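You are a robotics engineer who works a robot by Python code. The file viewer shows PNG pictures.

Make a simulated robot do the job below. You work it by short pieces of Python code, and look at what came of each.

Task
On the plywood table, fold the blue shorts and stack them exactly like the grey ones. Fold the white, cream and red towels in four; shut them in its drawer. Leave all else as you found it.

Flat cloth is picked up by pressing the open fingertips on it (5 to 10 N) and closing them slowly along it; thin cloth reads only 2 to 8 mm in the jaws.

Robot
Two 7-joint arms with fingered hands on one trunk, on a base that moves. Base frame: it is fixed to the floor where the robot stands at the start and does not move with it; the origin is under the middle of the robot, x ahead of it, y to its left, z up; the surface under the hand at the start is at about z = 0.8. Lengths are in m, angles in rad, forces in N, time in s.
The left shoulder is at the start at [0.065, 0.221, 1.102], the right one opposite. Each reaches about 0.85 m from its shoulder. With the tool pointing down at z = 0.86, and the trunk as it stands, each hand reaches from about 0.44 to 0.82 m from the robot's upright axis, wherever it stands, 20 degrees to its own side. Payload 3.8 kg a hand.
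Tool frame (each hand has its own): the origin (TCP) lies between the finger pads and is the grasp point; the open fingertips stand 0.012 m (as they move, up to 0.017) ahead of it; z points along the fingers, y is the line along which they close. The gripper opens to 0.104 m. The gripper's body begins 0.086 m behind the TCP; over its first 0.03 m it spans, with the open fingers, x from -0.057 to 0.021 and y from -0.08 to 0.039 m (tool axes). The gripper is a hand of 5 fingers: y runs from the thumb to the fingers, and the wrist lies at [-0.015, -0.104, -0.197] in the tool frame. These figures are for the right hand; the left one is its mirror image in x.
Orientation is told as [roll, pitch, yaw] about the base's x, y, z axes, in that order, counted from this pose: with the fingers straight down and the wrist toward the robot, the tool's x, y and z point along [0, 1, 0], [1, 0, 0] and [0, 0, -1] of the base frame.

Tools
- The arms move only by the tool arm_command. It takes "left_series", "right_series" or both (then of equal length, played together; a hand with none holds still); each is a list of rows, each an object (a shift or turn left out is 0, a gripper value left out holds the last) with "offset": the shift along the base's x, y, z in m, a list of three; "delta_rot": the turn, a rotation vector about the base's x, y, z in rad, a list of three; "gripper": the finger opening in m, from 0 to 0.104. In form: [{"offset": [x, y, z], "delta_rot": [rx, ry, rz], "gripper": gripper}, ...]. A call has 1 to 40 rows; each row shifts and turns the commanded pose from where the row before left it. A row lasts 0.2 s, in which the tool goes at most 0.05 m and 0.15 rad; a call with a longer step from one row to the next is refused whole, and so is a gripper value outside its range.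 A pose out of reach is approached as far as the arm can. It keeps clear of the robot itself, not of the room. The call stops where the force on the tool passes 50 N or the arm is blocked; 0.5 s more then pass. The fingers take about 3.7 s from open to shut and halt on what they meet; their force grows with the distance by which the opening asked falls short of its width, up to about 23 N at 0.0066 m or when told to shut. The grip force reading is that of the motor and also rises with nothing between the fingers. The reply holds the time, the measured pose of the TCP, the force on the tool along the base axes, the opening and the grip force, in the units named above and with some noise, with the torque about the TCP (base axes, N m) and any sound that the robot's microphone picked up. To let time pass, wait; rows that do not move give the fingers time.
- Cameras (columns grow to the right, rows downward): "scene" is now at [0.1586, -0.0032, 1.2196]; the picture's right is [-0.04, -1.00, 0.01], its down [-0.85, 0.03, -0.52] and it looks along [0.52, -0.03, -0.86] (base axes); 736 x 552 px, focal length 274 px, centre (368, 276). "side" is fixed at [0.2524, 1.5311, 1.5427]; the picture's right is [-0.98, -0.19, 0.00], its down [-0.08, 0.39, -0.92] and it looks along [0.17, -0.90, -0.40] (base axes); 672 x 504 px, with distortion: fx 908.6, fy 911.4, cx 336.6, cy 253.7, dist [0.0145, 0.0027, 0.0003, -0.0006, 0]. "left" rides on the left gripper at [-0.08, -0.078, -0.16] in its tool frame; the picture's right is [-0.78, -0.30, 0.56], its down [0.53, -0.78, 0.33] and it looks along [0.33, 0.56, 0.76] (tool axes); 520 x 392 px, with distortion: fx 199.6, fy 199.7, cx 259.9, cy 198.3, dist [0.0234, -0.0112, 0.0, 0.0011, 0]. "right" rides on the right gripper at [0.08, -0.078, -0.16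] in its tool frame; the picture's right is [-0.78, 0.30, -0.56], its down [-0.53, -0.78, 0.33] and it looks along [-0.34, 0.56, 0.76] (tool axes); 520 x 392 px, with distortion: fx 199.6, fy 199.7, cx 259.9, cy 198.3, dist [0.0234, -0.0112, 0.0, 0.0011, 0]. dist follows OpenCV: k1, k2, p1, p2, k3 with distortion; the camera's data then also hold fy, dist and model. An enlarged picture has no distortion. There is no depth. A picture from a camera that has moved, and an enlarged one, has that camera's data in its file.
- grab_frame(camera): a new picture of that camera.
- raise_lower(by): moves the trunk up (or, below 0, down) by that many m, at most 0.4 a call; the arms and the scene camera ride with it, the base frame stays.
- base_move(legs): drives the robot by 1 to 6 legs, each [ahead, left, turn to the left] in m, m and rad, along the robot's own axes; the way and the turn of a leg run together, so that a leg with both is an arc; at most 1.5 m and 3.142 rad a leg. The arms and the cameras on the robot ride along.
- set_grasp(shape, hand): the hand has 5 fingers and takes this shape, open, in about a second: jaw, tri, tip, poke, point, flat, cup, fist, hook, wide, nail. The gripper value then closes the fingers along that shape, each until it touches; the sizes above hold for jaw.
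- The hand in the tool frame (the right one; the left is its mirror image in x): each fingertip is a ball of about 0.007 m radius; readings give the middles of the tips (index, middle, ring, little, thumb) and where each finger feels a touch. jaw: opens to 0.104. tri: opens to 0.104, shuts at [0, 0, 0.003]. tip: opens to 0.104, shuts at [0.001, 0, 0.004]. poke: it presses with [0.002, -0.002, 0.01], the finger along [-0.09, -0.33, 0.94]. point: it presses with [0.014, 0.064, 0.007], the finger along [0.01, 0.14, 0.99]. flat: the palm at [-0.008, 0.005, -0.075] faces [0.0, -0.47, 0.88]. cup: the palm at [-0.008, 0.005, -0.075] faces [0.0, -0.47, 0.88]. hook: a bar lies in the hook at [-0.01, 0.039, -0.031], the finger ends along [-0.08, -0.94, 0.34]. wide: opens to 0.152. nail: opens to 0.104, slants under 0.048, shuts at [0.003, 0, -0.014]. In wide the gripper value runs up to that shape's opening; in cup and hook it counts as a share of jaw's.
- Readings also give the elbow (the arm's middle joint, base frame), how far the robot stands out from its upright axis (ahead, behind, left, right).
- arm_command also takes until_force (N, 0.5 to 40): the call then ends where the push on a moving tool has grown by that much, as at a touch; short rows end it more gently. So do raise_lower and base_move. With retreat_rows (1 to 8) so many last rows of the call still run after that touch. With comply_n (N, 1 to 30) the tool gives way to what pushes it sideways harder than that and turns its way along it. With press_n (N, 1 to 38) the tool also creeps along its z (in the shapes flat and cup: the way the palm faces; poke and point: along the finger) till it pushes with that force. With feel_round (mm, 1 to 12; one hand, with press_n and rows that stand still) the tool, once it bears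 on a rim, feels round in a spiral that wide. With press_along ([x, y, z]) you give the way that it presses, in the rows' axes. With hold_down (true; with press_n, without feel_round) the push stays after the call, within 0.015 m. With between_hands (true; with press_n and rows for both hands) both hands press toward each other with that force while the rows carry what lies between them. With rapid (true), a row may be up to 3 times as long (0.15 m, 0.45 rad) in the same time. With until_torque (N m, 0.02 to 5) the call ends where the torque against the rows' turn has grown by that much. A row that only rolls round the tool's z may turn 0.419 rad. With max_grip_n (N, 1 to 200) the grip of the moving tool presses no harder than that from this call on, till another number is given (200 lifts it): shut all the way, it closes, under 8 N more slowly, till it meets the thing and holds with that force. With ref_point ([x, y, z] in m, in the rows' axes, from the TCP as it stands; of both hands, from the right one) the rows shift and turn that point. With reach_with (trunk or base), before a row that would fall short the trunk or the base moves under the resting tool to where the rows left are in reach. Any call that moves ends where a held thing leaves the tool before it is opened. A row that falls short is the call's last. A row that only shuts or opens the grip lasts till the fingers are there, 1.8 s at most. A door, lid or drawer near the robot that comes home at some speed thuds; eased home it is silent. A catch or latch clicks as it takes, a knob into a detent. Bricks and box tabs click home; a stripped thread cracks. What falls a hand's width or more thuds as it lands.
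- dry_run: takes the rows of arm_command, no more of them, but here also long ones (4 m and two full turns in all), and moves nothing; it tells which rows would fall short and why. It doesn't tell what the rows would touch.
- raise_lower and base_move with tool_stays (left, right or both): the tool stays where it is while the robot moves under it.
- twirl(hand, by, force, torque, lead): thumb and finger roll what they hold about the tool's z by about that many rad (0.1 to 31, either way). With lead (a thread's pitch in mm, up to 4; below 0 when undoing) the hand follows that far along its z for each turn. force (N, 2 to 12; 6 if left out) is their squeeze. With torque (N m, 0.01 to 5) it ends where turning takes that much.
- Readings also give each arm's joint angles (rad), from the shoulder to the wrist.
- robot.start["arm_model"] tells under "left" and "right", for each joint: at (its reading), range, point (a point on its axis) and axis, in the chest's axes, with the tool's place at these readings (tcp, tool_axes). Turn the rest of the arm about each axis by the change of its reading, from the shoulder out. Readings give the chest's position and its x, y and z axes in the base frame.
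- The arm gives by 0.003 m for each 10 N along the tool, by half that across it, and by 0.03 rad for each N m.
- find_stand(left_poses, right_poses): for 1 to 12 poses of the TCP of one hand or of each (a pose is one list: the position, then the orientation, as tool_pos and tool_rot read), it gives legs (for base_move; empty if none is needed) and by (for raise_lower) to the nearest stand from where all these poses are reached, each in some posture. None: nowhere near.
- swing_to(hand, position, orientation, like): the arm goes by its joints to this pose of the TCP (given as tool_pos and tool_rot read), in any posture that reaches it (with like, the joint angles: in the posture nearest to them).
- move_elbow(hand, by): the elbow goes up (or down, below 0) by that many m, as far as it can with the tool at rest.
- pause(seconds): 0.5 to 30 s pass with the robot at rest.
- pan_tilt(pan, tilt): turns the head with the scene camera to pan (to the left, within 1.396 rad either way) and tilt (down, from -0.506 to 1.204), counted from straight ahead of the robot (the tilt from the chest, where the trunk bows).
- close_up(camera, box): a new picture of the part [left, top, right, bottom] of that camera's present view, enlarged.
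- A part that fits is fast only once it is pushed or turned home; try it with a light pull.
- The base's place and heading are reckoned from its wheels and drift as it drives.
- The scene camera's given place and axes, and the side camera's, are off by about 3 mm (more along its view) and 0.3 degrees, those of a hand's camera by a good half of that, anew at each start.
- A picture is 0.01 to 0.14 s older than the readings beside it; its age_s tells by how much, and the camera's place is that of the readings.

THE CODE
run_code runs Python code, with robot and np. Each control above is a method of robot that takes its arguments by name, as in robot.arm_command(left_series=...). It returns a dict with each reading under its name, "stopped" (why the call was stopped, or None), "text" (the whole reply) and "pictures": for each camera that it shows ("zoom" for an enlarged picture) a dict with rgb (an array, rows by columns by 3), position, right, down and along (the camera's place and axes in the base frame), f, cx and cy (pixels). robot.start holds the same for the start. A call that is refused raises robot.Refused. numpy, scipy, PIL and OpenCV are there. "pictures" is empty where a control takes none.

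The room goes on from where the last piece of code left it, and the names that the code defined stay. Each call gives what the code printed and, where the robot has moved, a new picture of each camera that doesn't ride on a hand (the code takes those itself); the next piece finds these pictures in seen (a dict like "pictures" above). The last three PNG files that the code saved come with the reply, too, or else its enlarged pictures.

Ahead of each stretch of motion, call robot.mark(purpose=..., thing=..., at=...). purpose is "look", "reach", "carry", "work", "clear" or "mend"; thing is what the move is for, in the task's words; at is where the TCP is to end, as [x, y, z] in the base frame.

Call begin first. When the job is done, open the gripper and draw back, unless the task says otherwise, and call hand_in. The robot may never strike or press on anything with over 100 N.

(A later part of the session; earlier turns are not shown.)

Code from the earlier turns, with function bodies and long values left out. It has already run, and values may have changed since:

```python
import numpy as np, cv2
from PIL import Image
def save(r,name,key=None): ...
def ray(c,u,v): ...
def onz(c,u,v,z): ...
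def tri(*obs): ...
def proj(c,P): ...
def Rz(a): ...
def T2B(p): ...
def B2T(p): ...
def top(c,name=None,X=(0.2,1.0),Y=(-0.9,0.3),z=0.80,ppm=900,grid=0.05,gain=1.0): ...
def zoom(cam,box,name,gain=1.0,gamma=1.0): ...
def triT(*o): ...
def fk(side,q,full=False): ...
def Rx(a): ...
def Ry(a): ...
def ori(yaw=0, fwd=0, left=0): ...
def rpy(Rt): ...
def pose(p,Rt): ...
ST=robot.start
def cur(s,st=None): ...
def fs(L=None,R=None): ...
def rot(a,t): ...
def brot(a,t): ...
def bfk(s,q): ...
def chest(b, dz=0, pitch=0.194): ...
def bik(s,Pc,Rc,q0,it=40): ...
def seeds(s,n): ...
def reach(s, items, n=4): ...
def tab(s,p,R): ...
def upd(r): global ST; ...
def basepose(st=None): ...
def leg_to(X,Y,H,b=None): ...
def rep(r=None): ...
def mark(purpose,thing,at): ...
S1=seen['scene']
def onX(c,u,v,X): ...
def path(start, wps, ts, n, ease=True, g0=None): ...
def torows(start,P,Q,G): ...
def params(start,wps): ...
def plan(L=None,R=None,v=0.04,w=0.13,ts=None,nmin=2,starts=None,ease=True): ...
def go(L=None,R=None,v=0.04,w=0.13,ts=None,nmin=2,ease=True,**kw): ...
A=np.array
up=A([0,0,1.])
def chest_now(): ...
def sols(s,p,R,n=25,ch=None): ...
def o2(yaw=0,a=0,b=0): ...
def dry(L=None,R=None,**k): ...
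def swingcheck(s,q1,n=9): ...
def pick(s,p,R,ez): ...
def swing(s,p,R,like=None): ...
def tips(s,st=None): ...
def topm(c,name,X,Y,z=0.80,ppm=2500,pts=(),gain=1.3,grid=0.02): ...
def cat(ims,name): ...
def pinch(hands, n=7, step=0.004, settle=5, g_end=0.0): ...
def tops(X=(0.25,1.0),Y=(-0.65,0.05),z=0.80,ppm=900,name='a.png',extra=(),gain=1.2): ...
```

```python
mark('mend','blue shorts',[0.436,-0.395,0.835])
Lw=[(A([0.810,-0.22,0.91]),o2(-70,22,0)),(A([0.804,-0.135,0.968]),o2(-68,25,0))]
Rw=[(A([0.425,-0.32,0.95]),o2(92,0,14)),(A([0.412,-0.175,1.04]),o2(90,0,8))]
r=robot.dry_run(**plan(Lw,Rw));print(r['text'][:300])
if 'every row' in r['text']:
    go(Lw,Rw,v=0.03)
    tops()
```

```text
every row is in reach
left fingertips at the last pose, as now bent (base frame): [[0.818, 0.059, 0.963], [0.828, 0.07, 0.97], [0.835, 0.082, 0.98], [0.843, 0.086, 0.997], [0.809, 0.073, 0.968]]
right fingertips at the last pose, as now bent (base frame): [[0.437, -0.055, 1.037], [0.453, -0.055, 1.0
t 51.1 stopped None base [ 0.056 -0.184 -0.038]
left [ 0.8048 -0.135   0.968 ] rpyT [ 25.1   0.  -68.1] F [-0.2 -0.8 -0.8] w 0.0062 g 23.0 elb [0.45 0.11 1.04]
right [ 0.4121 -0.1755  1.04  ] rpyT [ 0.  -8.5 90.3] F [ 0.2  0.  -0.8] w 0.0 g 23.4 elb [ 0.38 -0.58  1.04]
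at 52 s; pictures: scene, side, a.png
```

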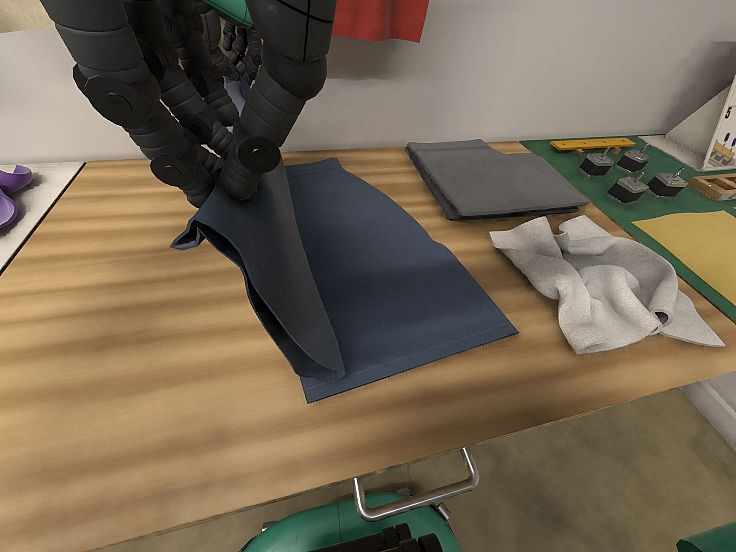

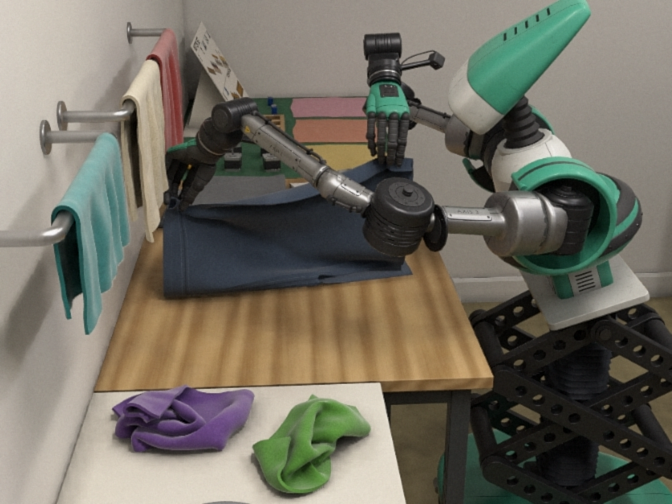

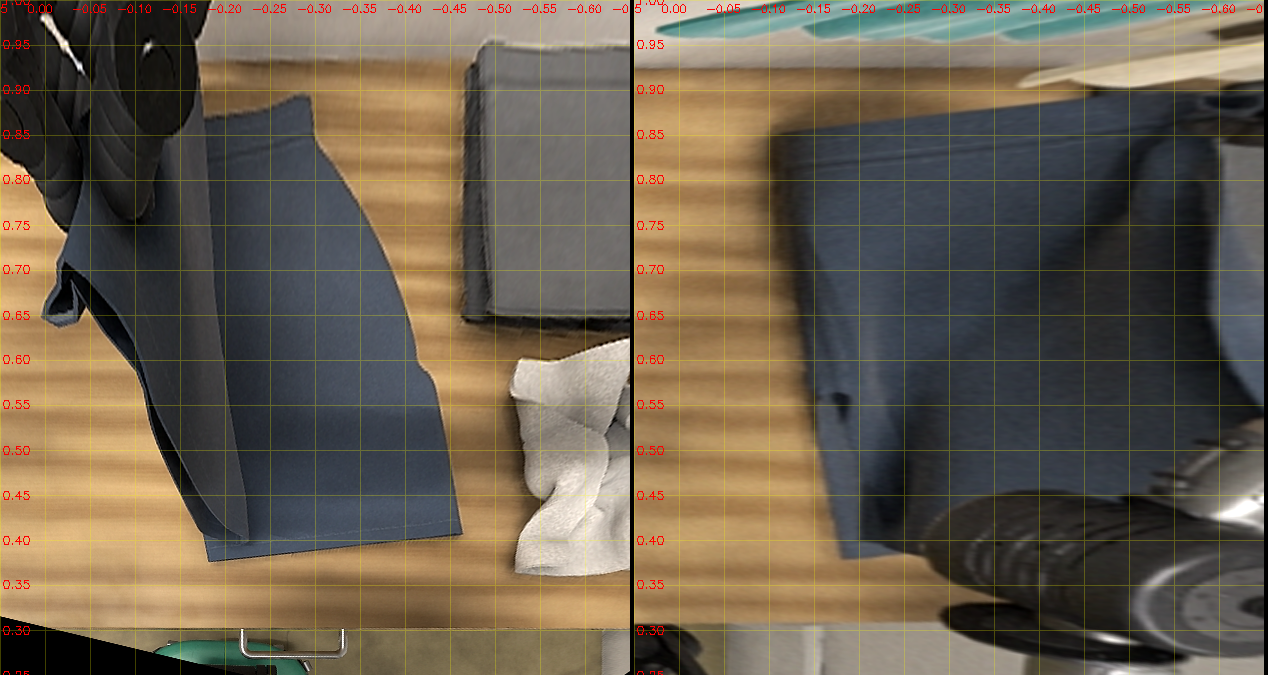

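```python
Rw=[(A([0.41,-0.15,1.075]),o2(90,0,10))]
r=robot.dry_run(**plan(None,Rw));print(r['text'][:300])
if 'every row' in r['text']:
    go(None,Rw,v=0.02)
    tops()
```

```text
every row is in reach
right fingertips at the last pose, as now bent (base frame): [[0.428, -0.031, 1.072], [0.444, -0.031, 1.073], [0.461, -0.033, 1.076], [0.474, -0.029, 1.088], [0.434, -0.044, 1.074]]
t 54.7 stopped None base [ 0.056 -0.184 -0.038]
left [ 0.8047 -0.1344  0.9681] rpyT [ 25.1   0.  -68.1] F [-0.8 -0.6 -0.3] w 0.0062 g 22.9 elb [0.45 0.11 1.04]
right [ 0.4101 -0.1494  1.0753] rpyT [ 0.  -9.6 89.8] F [ 0.7  0.3 -1.1] w 0.0 g 23.0 elb [ 0.39 -0.56  1.07]
at 56 s; pictures: scene, side, a.png
```

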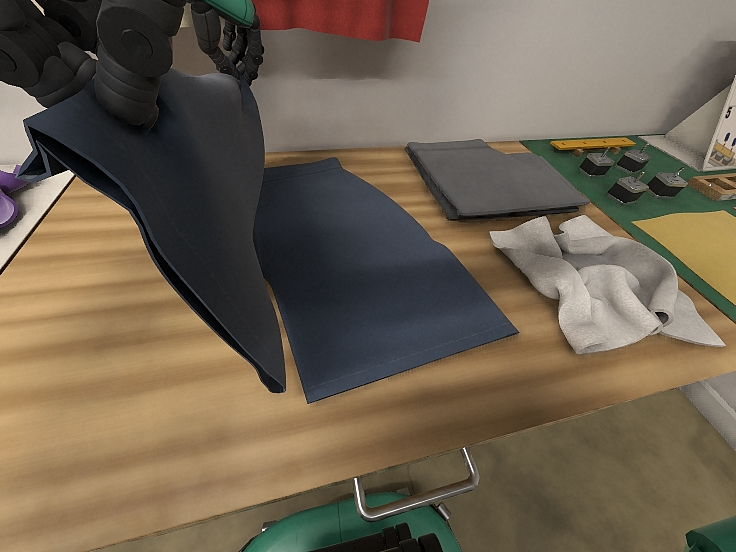

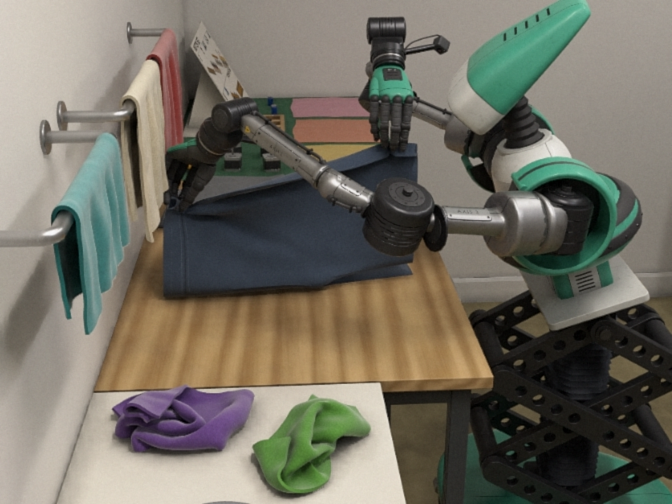

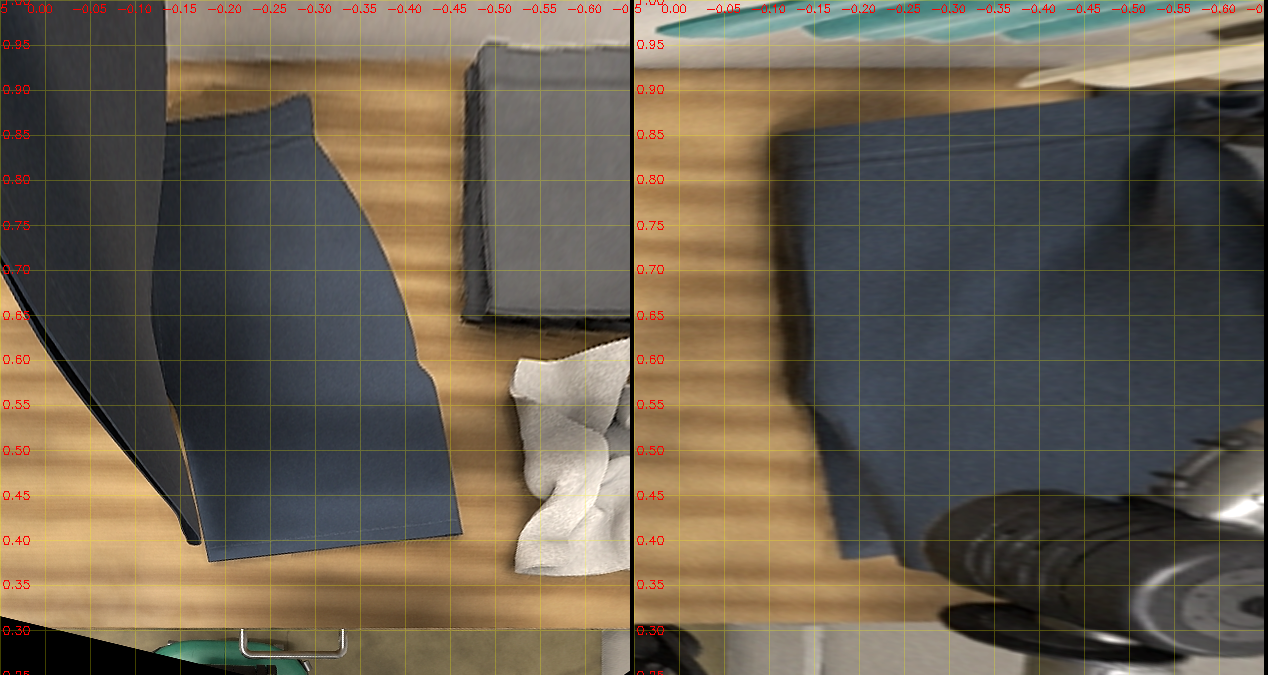

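```python
Lw=[(A([0.805,-0.145,0.962]),o2(-68,25,0)),(A([0.808,-0.195,0.935]),o2(-69,23,0)),(A([0.813,-0.24,0.885]),o2(-71,21,-3)),(A([0.816,-0.256,0.832]),o2(-74,20,-6))]
Rw=[(A([0.412,-0.205,1.04]),o2(90,0,10)),(A([0.42,-0.29,1.0]),o2(92,0,12)),(A([0.43,-0.368,0.925]),o2(94,0,14)),(A([0.436,-0.400,0.83]),o2(96,0,12))]
go(Lw,Rw,v=0.028,ts=[0.22,0.48,0.75,1])
tops()
zoom('scene',[240,130,560,420],'b.png',1.5,0.8);
```

```text
t 61.7 stopped None base [ 0.056 -0.184 -0.038]
left [ 0.8156 -0.2568  0.8324] rpyT [ 19.9   5.3 -71.8] F [-0.6 -1.  -0.3] w 0.0062 g 23.0 elb [ 0.46 -0.02  1.  ]
right [ 0.4351 -0.4006  0.8305] rpyT [  0.4 -12.4  95.8] F [0.7 0.1 0.5] w 0.0 g 23.0 elb [ 0.18 -0.7   0.99]
at 63 s; pictures: scene, side, a.png, b.png
```

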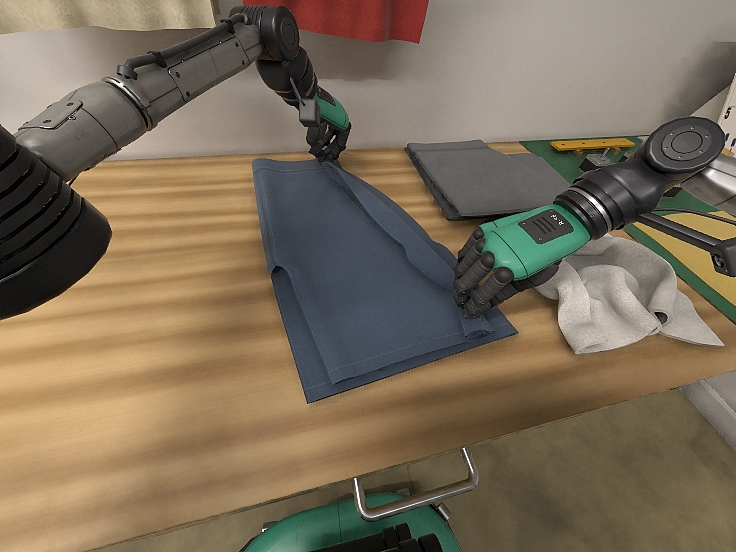

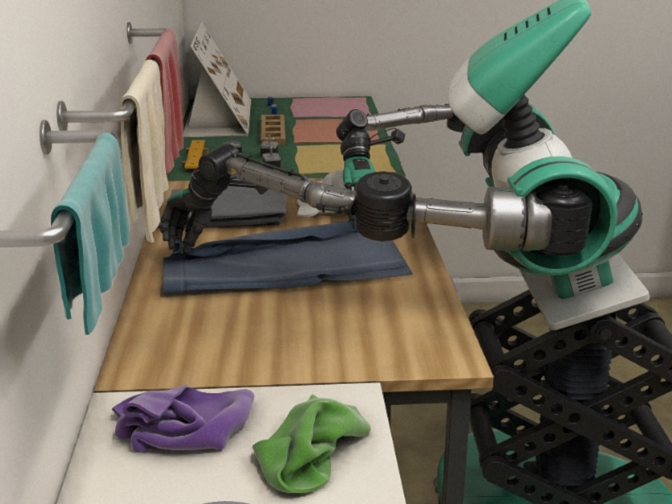

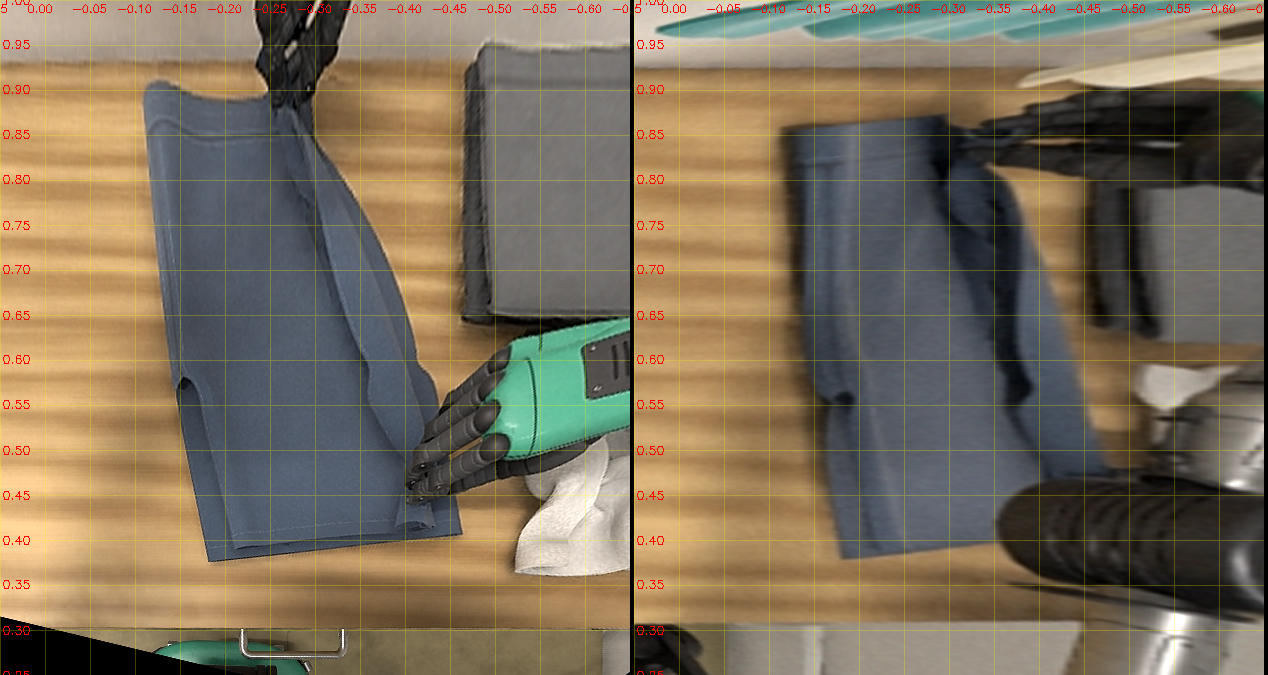

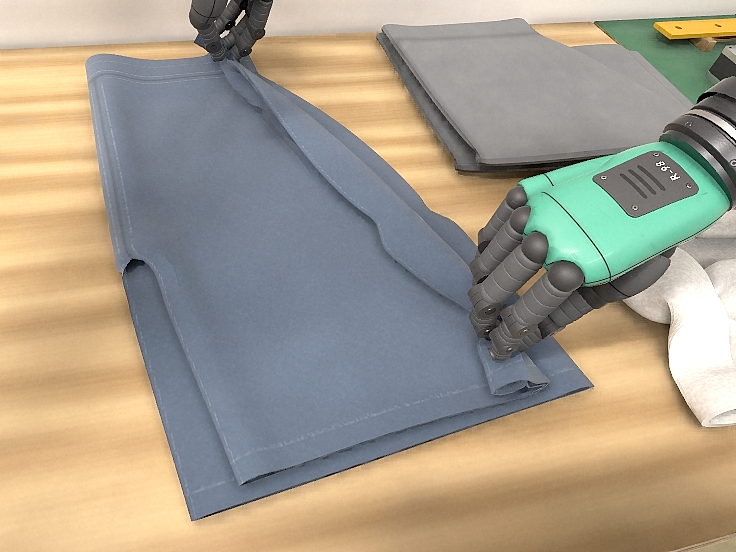

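```python
mark('work','blue shorts',[0.44,-0.435,0.83])
go([(A([0.816,-0.274,0.833]),o2(-74,20,-8))],[(A([0.439,-0.437,0.832]),o2(96,0,8))],v=0.015)
mark('clear','blue shorts',[0.445,-0.50,0.86])
Lw=[(A([0.816,-0.283,0.828]),o2(-74,20,0),0.024),(A([0.808,-0.305,0.825]),o2(-70,22,6),0.036),(A([0.795,-0.33,0.85]),o2(-62,26,6),0.04)]
Rw=[(A([0.439,-0.449,0.826]),o2(96,0,0),0.024),(A([0.442,-0.478,0.820]),o2(96,0,-6),0.036),(A([0.445,-0.51,0.865]),o2(96,0,-6),0.04)]
r=robot.dry_run(**plan(Lw,Rw));print(r['text'][:500])
```

```text
t 63.6 stopped None base [ 0.056 -0.183 -0.036]
left [ 0.8156 -0.2705  0.8321] rpyT [ 20.2   7.3 -71.5] F [-1.1 -1.4 -0.3] w 0.0062 g 23.1 elb [ 0.43 -0.09  1.01]
right [ 0.4391 -0.4372  0.8319] rpyT [-0.1 -8.2 96.5] F [ 2.1  1.7 -0.2] w 0.0 g 23.2 elb [ 0.17 -0.7   1.  ]
every row is in reach
left fingertips at the last pose, as now bent (base frame): [[0.859, -0.132, 0.846], [0.869, -0.119, 0.853], [0.874, -0.107, 0.863], [0.88, -0.102, 0.88], [0.85, -0.118, 0.85]]
right fingertips at the last pose, as now bent (base frame): [[0.553, -0.372, 0.859], [0.568, -0.37, 0.86], [0.585, -0.369, 0.865], [0.597, -0.361, 0.876], [0.559, -0.384, 0.864]]
at 64 s; pictures: scene, side
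```

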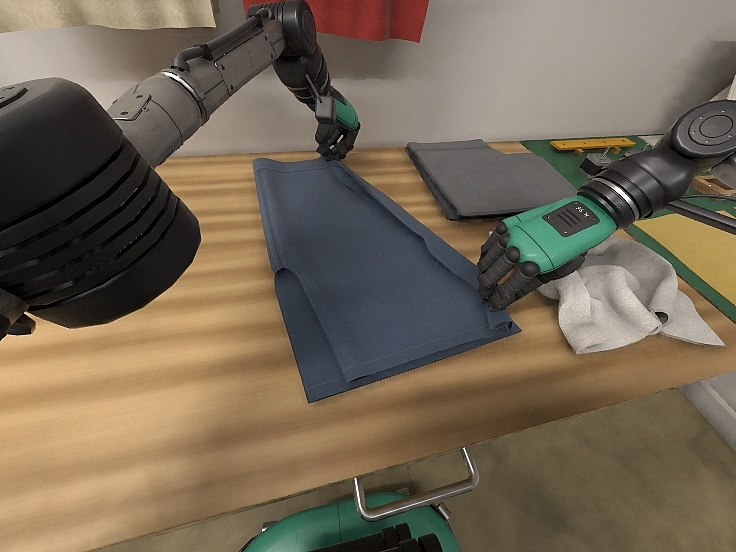

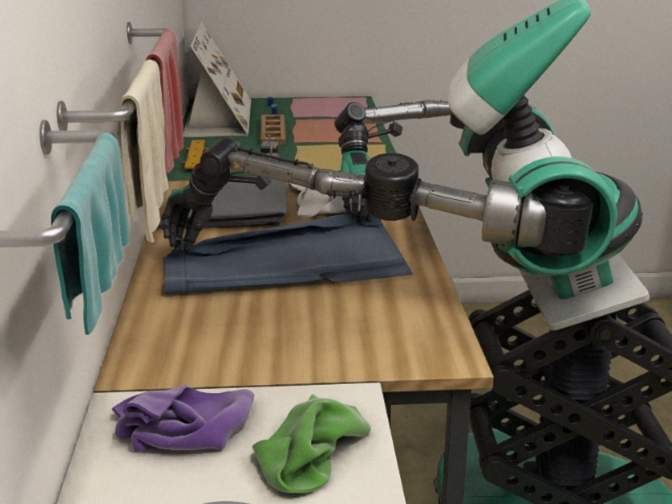

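```python
pL,RL=cur('left');pR,RR=cur('right')
Lw=[(pL+A([0,0,-0.002]),RL,0.016)]+Lw;Rw=[(pR+A([0,0.003,-0.003]),RR,0.016)]+Rw
go(Lw,Rw,ts=[0.25,0.42,0.72,1],nmin=16,ease=False)
tops()
zoom('scene',[240,130,560,420],'b.png',1.5,0.8);zoom('side',[150,170,430,310],'c.png',1.4,0.8);
```

```text
t 68.4 stopped None base [ 0.056 -0.184 -0.038]
left [ 0.7947 -0.3295  0.8505] rpyT [ 26.2  -5.2 -64.6] F [ 0.3 -0.2 -0.3] w 0.0394 g 0.0 elb [ 0.46 -0.    1.01]
right [ 0.4445 -0.5092  0.8648] rpyT [ 0.   6.3 95.8] F [-0.2 -0.1  0.1] w 0.0394 g 0.1 elb [ 0.16 -0.7   1.  ]
at 69 s; pictures: scene, side, a.png, b.png, c.png
```

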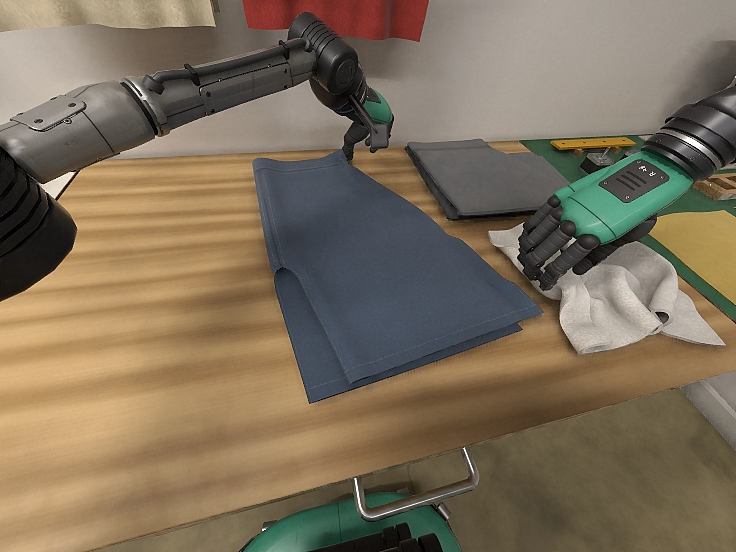

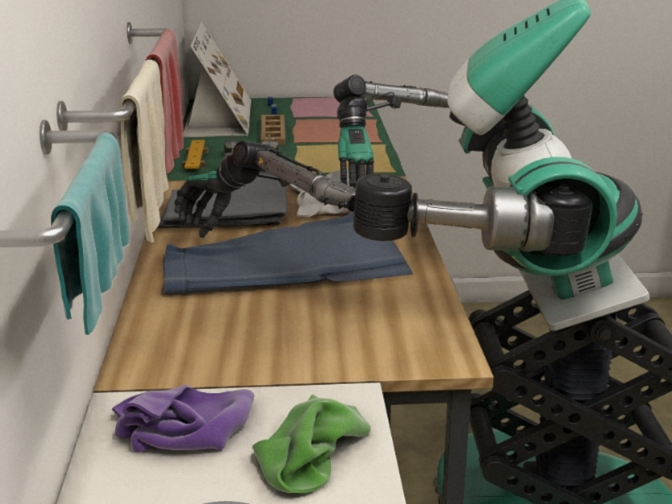

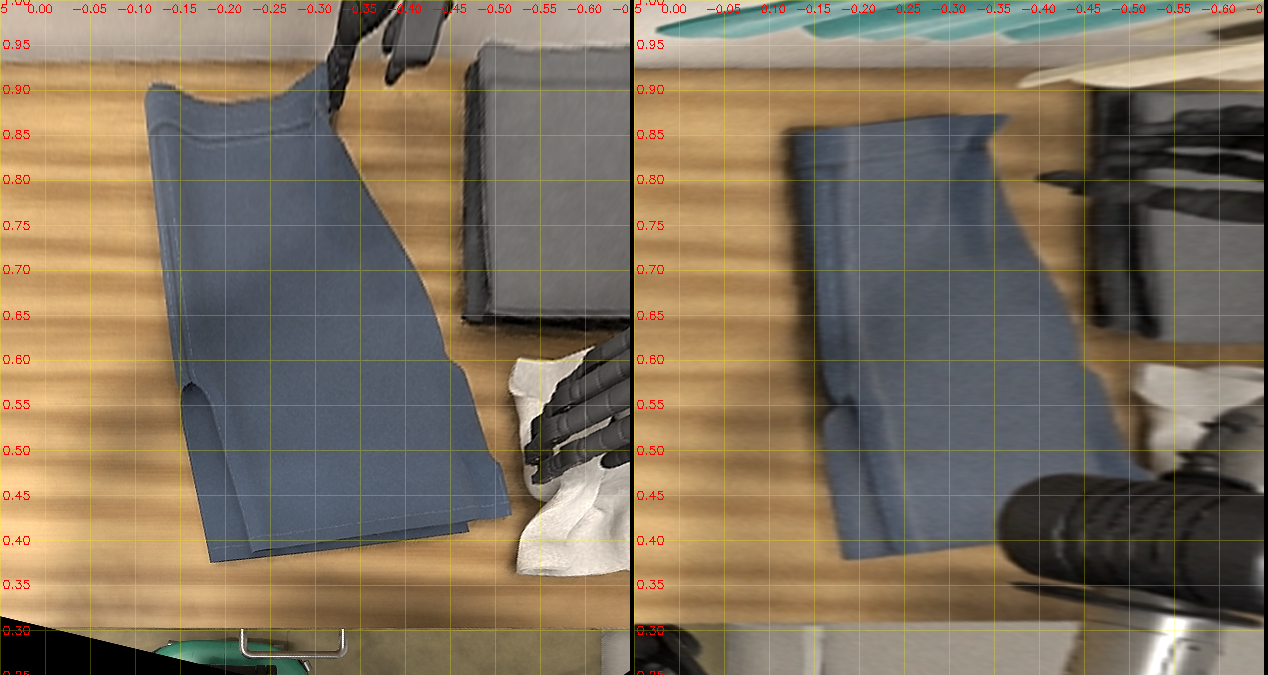

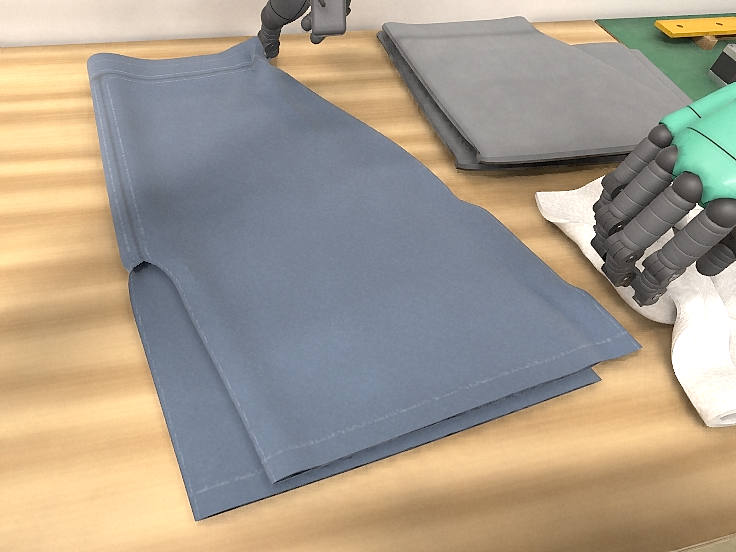

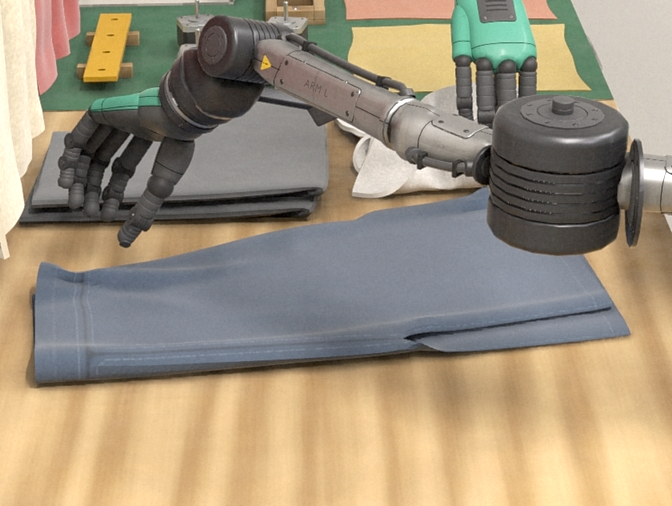

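```python
oR=o2(98,0,3)
mark('mend','blue shorts',[0.425,-0.231,0.82])
Lw=[(A([0.74,-0.24,0.90]),o2(-45,15,0),0.06),(A([0.66,-0.12,0.90]),o2(-10,0,0),0.08)]
Rw=[(A([0.435,-0.36,0.885]),o2(97,0,0),0.048),(A([0.425,-0.231,0.845]),oR,0.048)]
r=robot.dry_run(**plan(Lw,Rw));print(r['text'][:300])
go(Lw,Rw)
hr=robot.grab_frame(camera='right')['pictures']['right']
topm(hr,'a.png',(0.34,0.60),(-0.34,-0.10),0.808,pts=tips('right'),gain=1.8);
zoom('side',[310,240,430,310],'c.png',1.4,0.8);zoom('right',[150,130,350,330],'b.png',1.6,0.7);
```

```text
every row is in reach
left fingertips at the last pose, as now bent (base frame): [[0.696, 0.046, 0.896], [0.695, 0.063, 0.896], [0.693, 0.08, 0.9], [0.694, 0.095, 0.912], [0.642, 0.048, 0.897]]
right fingertips at the last pose, as now bent (base frame): [[0.455, -0.093, 0.842], [0.47, -0.087, 0.84
t 71.7 stopped None base [ 0.056 -0.184 -0.038]
left [ 0.6605 -0.1199  0.8999] rpyT [ 0.  -0.1 -9.8] F [ 0.1 -0.2 -0.2] w 0.0796 g 0.1 elb [0.41 0.2  1.04]
right [ 0.4265 -0.2312  0.8444] rpyT [-0.1 -2.8 97.8] F [ 0.1 -0.2  0. ] w 0.046 g 0.1 elb [ 0.33 -0.63  0.94]
at 72 s; pictures: scene, side, a.png, c.png, b.png
```

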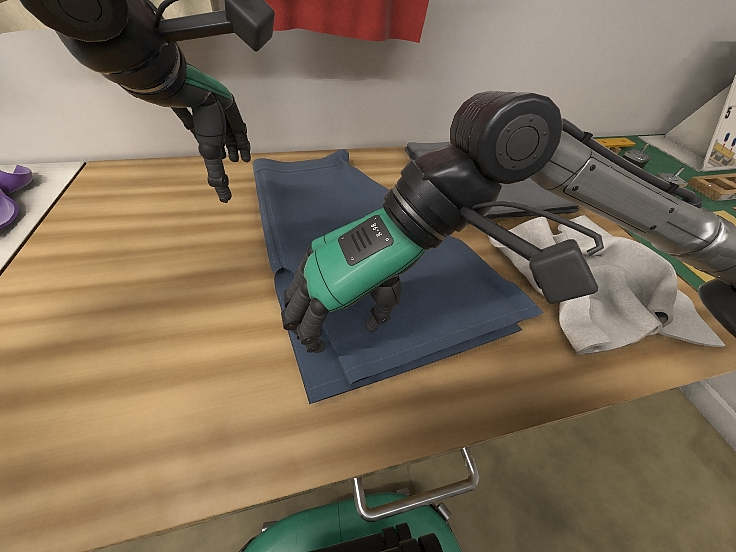

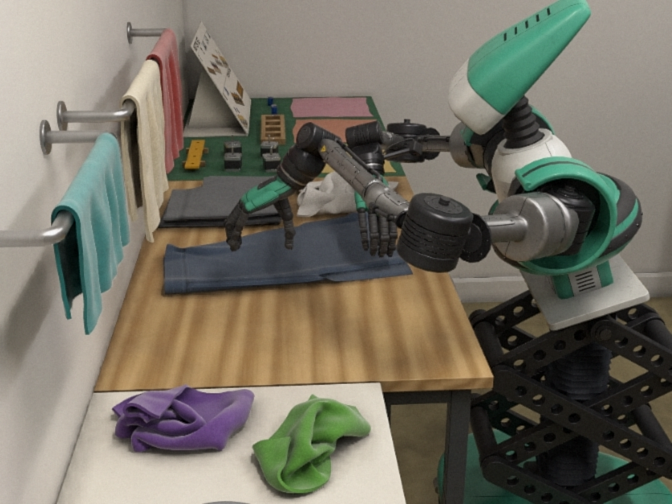

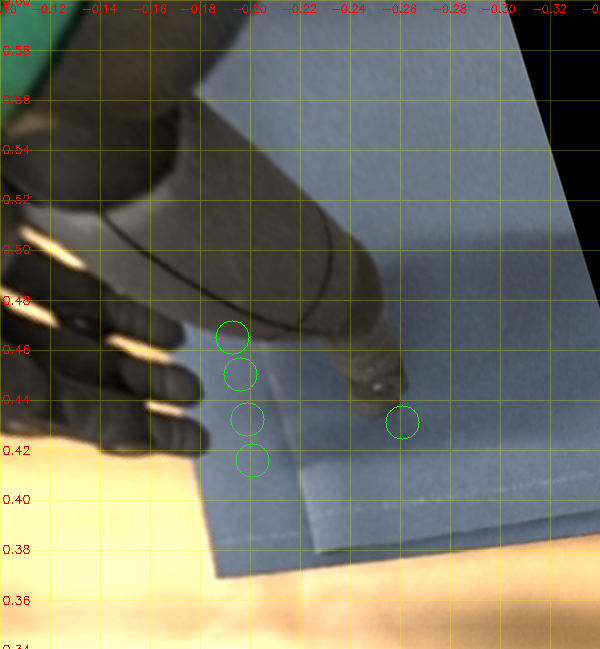

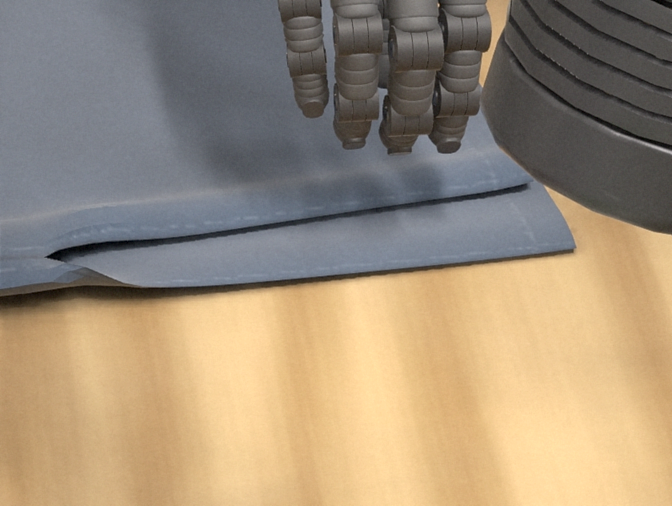

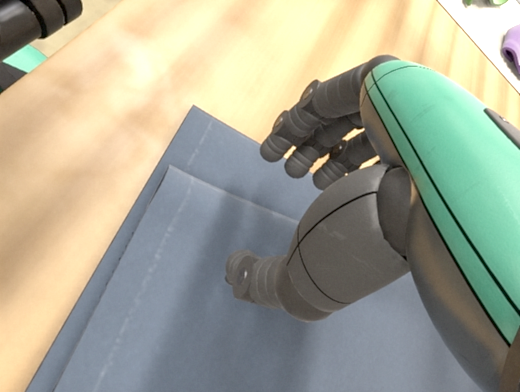

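```python
def closeshift(hands,step=0.004,g_end=0.0,dz=0):
    kw={};N=int(np.ceil(max(ST[s+'_grip_width']-g_end for s in hands)/step))
    for s,k in hands.items():
        w=ST[s+'_grip_width'];y=cur(s)[1][:,1].copy();y[2]=0;y/=np.linalg.norm(y)
        rows=[{'offset':[float(x) for x in T2B(y*k*(w-g_end)/2/N+up*dz/N)],'gripper':float(max(g_end,w-(w-g_end)*(i+1)/N))} for i in range(N)]
        kw[s+'_series']=rows+[{'offset':[0,0,0],'gripper':g_end}]*2
    r=upd(robot.arm_command(**kw));rep(r);return r
go(None,[(A([0.425,-0.231,0.812]),oR)],v=0.005,until_force=2.0)
print(tips('right'))
closeshift({'right':-1})
zoom('side',[310,220,430,310],'c.png',1.4,0.8);zoom('right',[150,130,350,330],'b.png',1.6,0.7);
```

```text
t 73.8 stopped stopped in row 8 (right hand): the force on the tool changed by as much as was asked; the commanded pose now lies on the row's line, as far along as the tool got base [ 0.056 -0.183 -0.038]
left [ 0.6606 -0.1199  0.8997] rpyT [ 0.  -0.1 -9.8] F [-0.1 -0.1  0. ] w 0.0796 g 0.1 elb [0.41 0.2  1.04]
right [ 0.4253 -0.2312  0.8184] rpyT [-0.1 -3.  98.1] F [0.5 0.3 1.2] w 0.0472 g 0.1 elb [ 0.32 -0.63  0.93]
[[ 0.415 -0.201  0.816]
 [ 0.431 -0.199  0.816]
 [ 0.448 -0.196  0.821]
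 [ 0.463 -0.193  0.832]
 [ 0.43  -0.263  0.814]]
t 77.1 stopped None base [ 0.056 -0.184 -0.038]
left [ 0.6605 -0.12    0.8999] rpyT [ 0.  -0.2 -9.8] F [-0.1 -0.3  0. ] w 0.0796 g 0.0 elb [0.41 0.2  1.04]
right [ 0.4287 -0.2546  0.8178] rpyT [-0.1 -3.1 98.1] F [-0.4  0.   0.5] w 0.0 g 23.2 elb [ 0.31 -0.65  0.93]
at 77 s; pictures: scene, side, c.png, b.png
```

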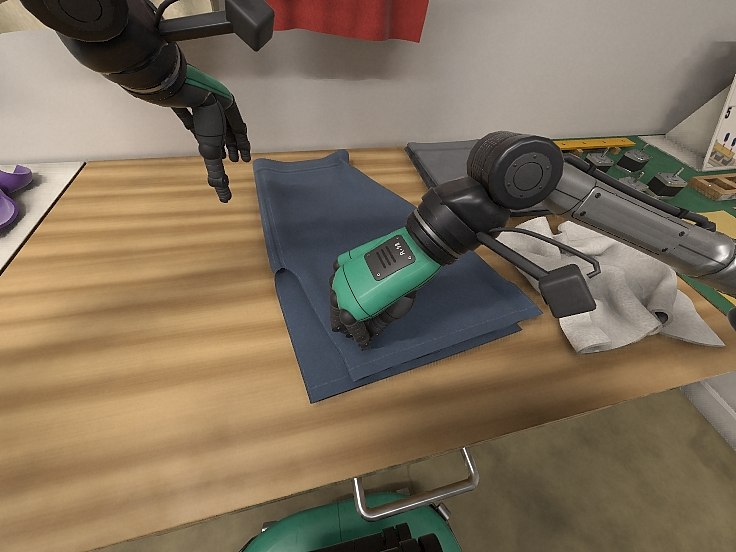

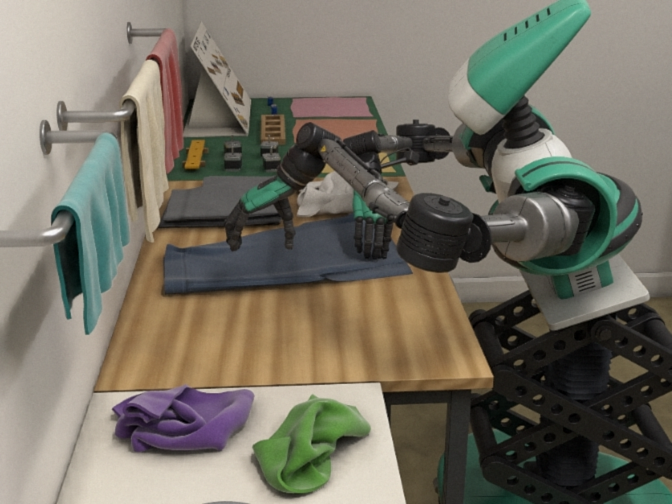

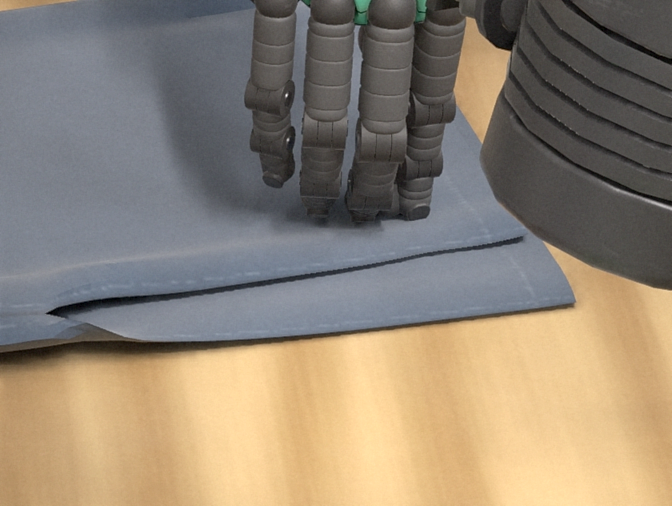

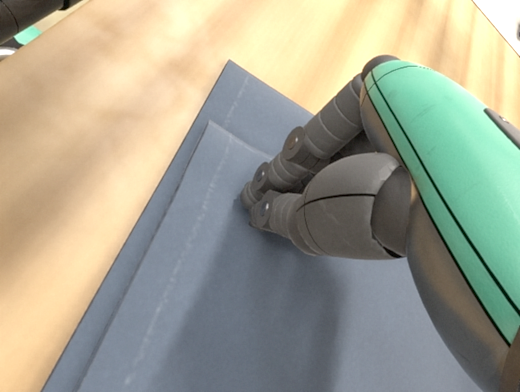

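```python
def stroke(s,d,n,N,settle=2):
    rows=[{'offset':[0,0,0]}]*settle+[{'offset':[float(x) for x in T2B(A(d)/N)]}]*N
    r=upd(robot.arm_command(**{s+'_series':rows},press_n=n,press_along=[0,0,-1]));rep(r);return r
stroke('right',[-0.003,0.02,0],2.0,4)
tops()
```

```text
t 78.8 stopped None base [ 0.056 -0.184 -0.038]
left [ 0.6606 -0.12    0.8998] rpyT [ 0.  -0.1 -9.8] F [ 0.1 -0.1  0. ] w 0.0796 g 0.0 elb [0.41 0.2  1.04]
right [ 0.4255 -0.2342  0.8166] rpyT [-0.1 -3.1 98.1] F [-0.2 -1.1  1.5] w 0.0 g 22.5 elb [ 0.32 -0.63  0.92]
at 80 s; pictures: scene, side, a.png
```

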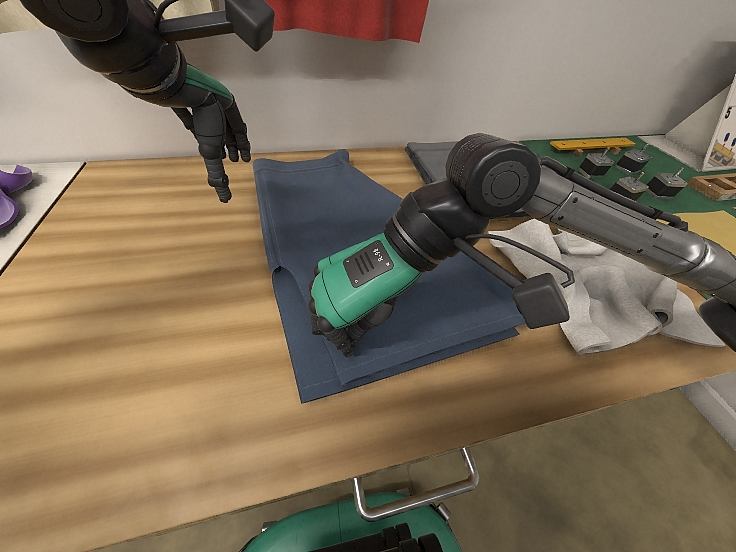

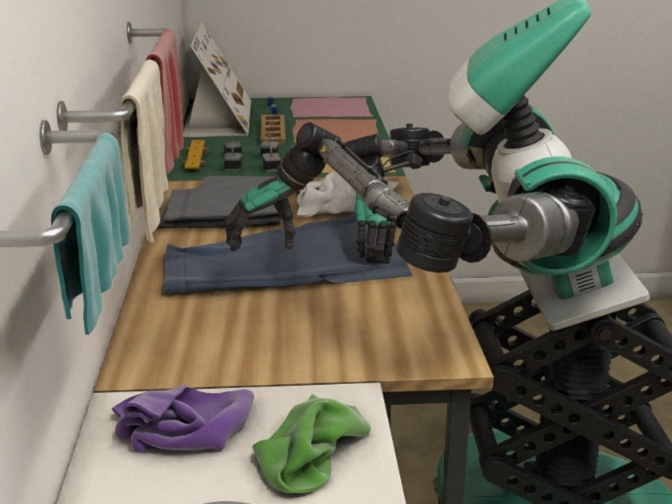

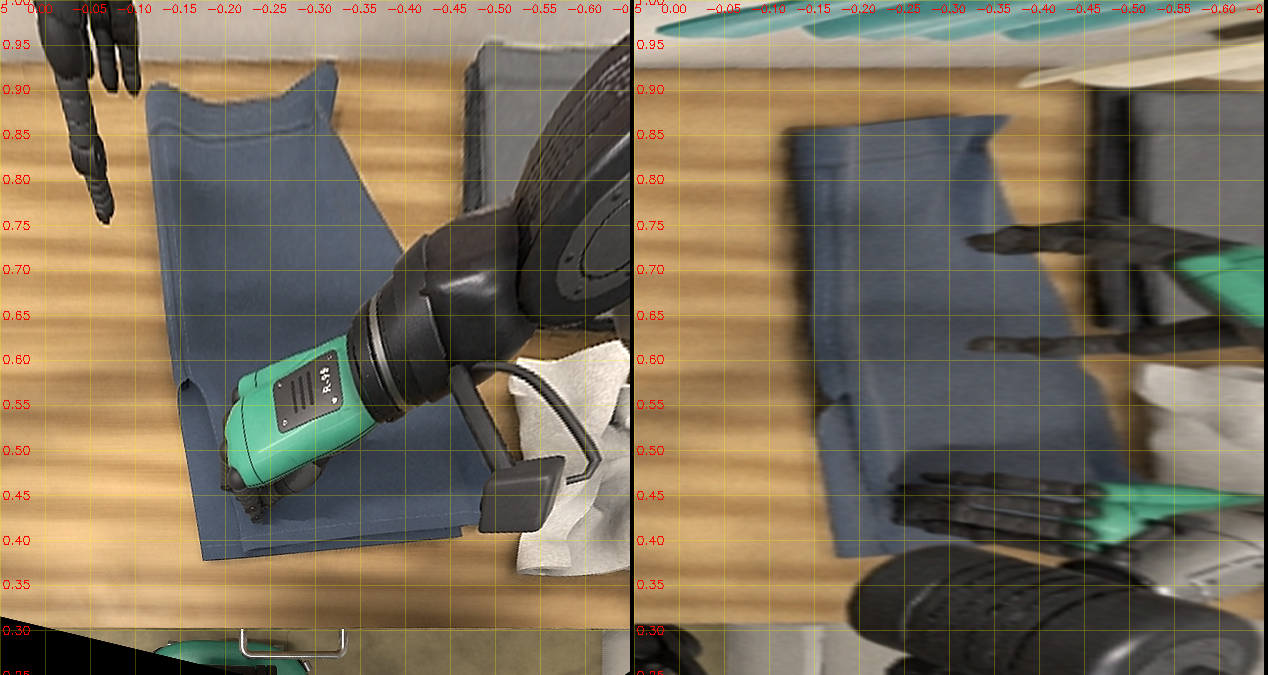

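```python
hl=robot.grab_frame(camera='left')['pictures']['left'];sc=robot.close_up(camera='scene',box=[390,110,610,275])['pictures']['zoom']
Image.fromarray(sc['rgb']).save('b.png')
cat([topm(hl,None,(0.44,0.92),(-0.50,-0.06),0.808,ppm=1300,gain=1.6,grid=0.05),topm(sc,None,(0.52,1.0),(-0.84,-0.40),0.822,ppm=1300,gain=1.3,grid=0.05)],'a.png')
print('red BR',onX(S1,503,152,0.83))
```

```text
red BR [ 0.83  -0.436  1.022]
at 83 s; pictures: b.png, a.png
```

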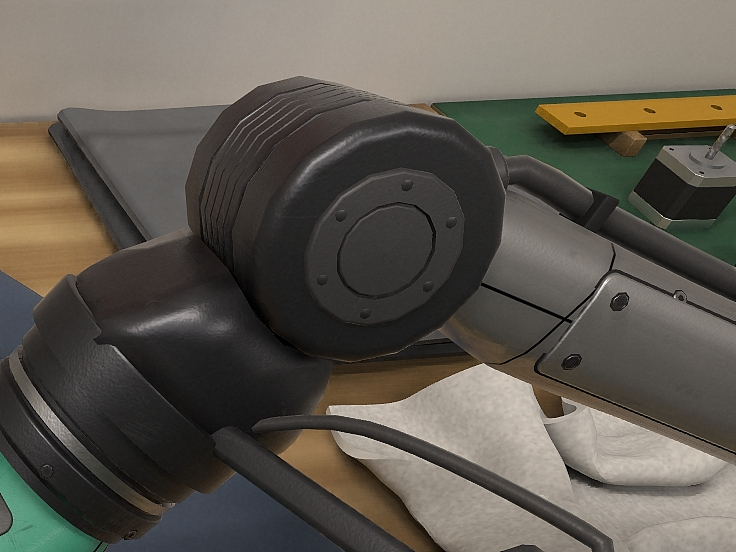

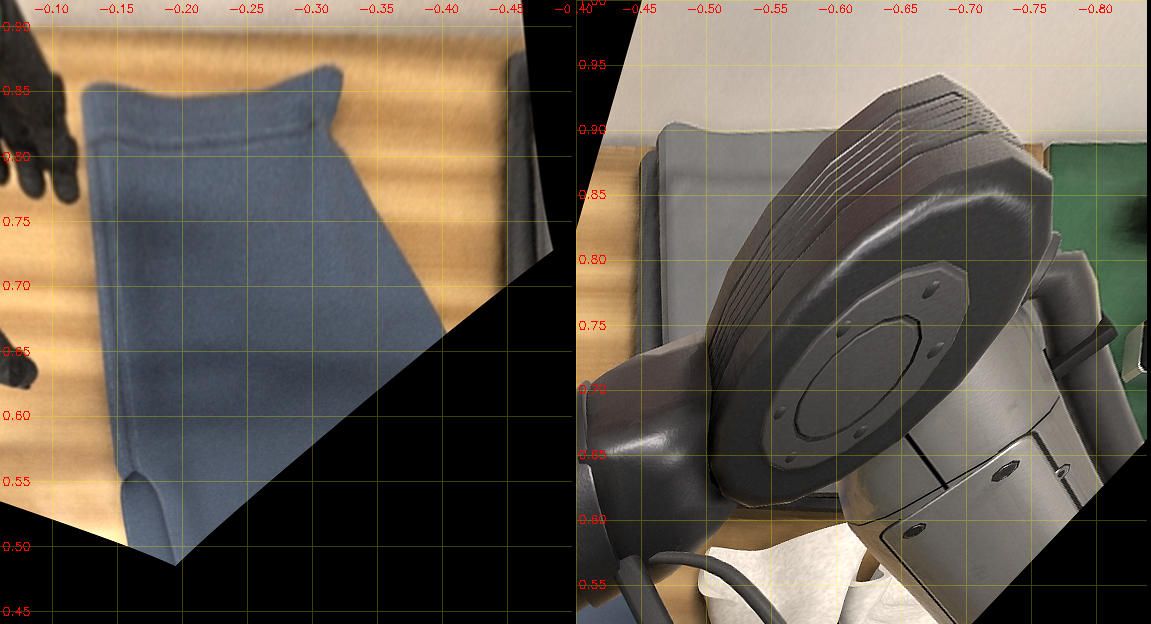

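```python
oL=o2(-2);oR=o2(35)
gl=A([0.588,-0.198,0.826]);gr=A([0.605,-0.378,0.828])
Lw=[(A([0.62,-0.16,0.885]),o2(-6),0.072),(gl+0.025*up,oL,0.072),(gl,oL,0.072)]
Rw=[(A([0.45,-0.26,0.86]),o2(88,0,2),0.015),(gr+0.03*up+A([-0.01,0.005,0]),oR,0.066),(gr,oR,0.072)]
r=robot.dry_run(**plan(Lw,Rw,nmin=20,ts=[0.25,0.82,1]));print(r['text'][:400])
if 'every row' in r['text']:
    mark('reach','blue shorts',gl)
    go(Lw,Rw,nmin=20,ts=[0.25,0.82,1])
    hl=robot.grab_frame(camera='left')['pictures']['left'];hr=robot.grab_frame(camera='right')['pictures']['right']
    cat([topm(hl,None,(0.48,0.72),(-0.30,-0.08),0.808,gain=1.6,pts=tips('left')),topm(hr,None,(0.48,0.72),(-0.50,-0.28),0.808,gain=1.6,pts=tips('right'))],'a.png')
```

```text
every row is in reach
left fingertips at the last pose, as now bent (base frame): [[0.666, -0.039, 0.822], [0.662, -0.022, 0.822], [0.658, -0.006, 0.825], [0.656, 0.009, 0.841], [0.572, -0.054, 0.823]]
right fingertips at the last pose, as now bent (base frame): [[0.676, -0.208, 0.823], [0.691, -0.222, 0.823], [0.702, -0.231, 0.826], [0.714, -0.24, 0.839], [0.684, -0.212, 0.825]]
t 89.5 stopped None base [ 0.056 -0.184 -0.038]
left [ 0.5875 -0.1981  0.826 ] rpyT [ 0.   0.  -1.9] F [ 0.3 -0.1  0.1] w 0.0729 g 0.1 elb [0.44 0.15 1.03]
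right [ 0.6052 -0.3784  0.8275] rpyT [ 0.2 -0.2 35.2] F [-0.1 -0.1  0.1] w 0.0737 g 0.1 elb [ 0.29 -0.66  0.95]
at 89 s; pictures: scene, side, a.png
```

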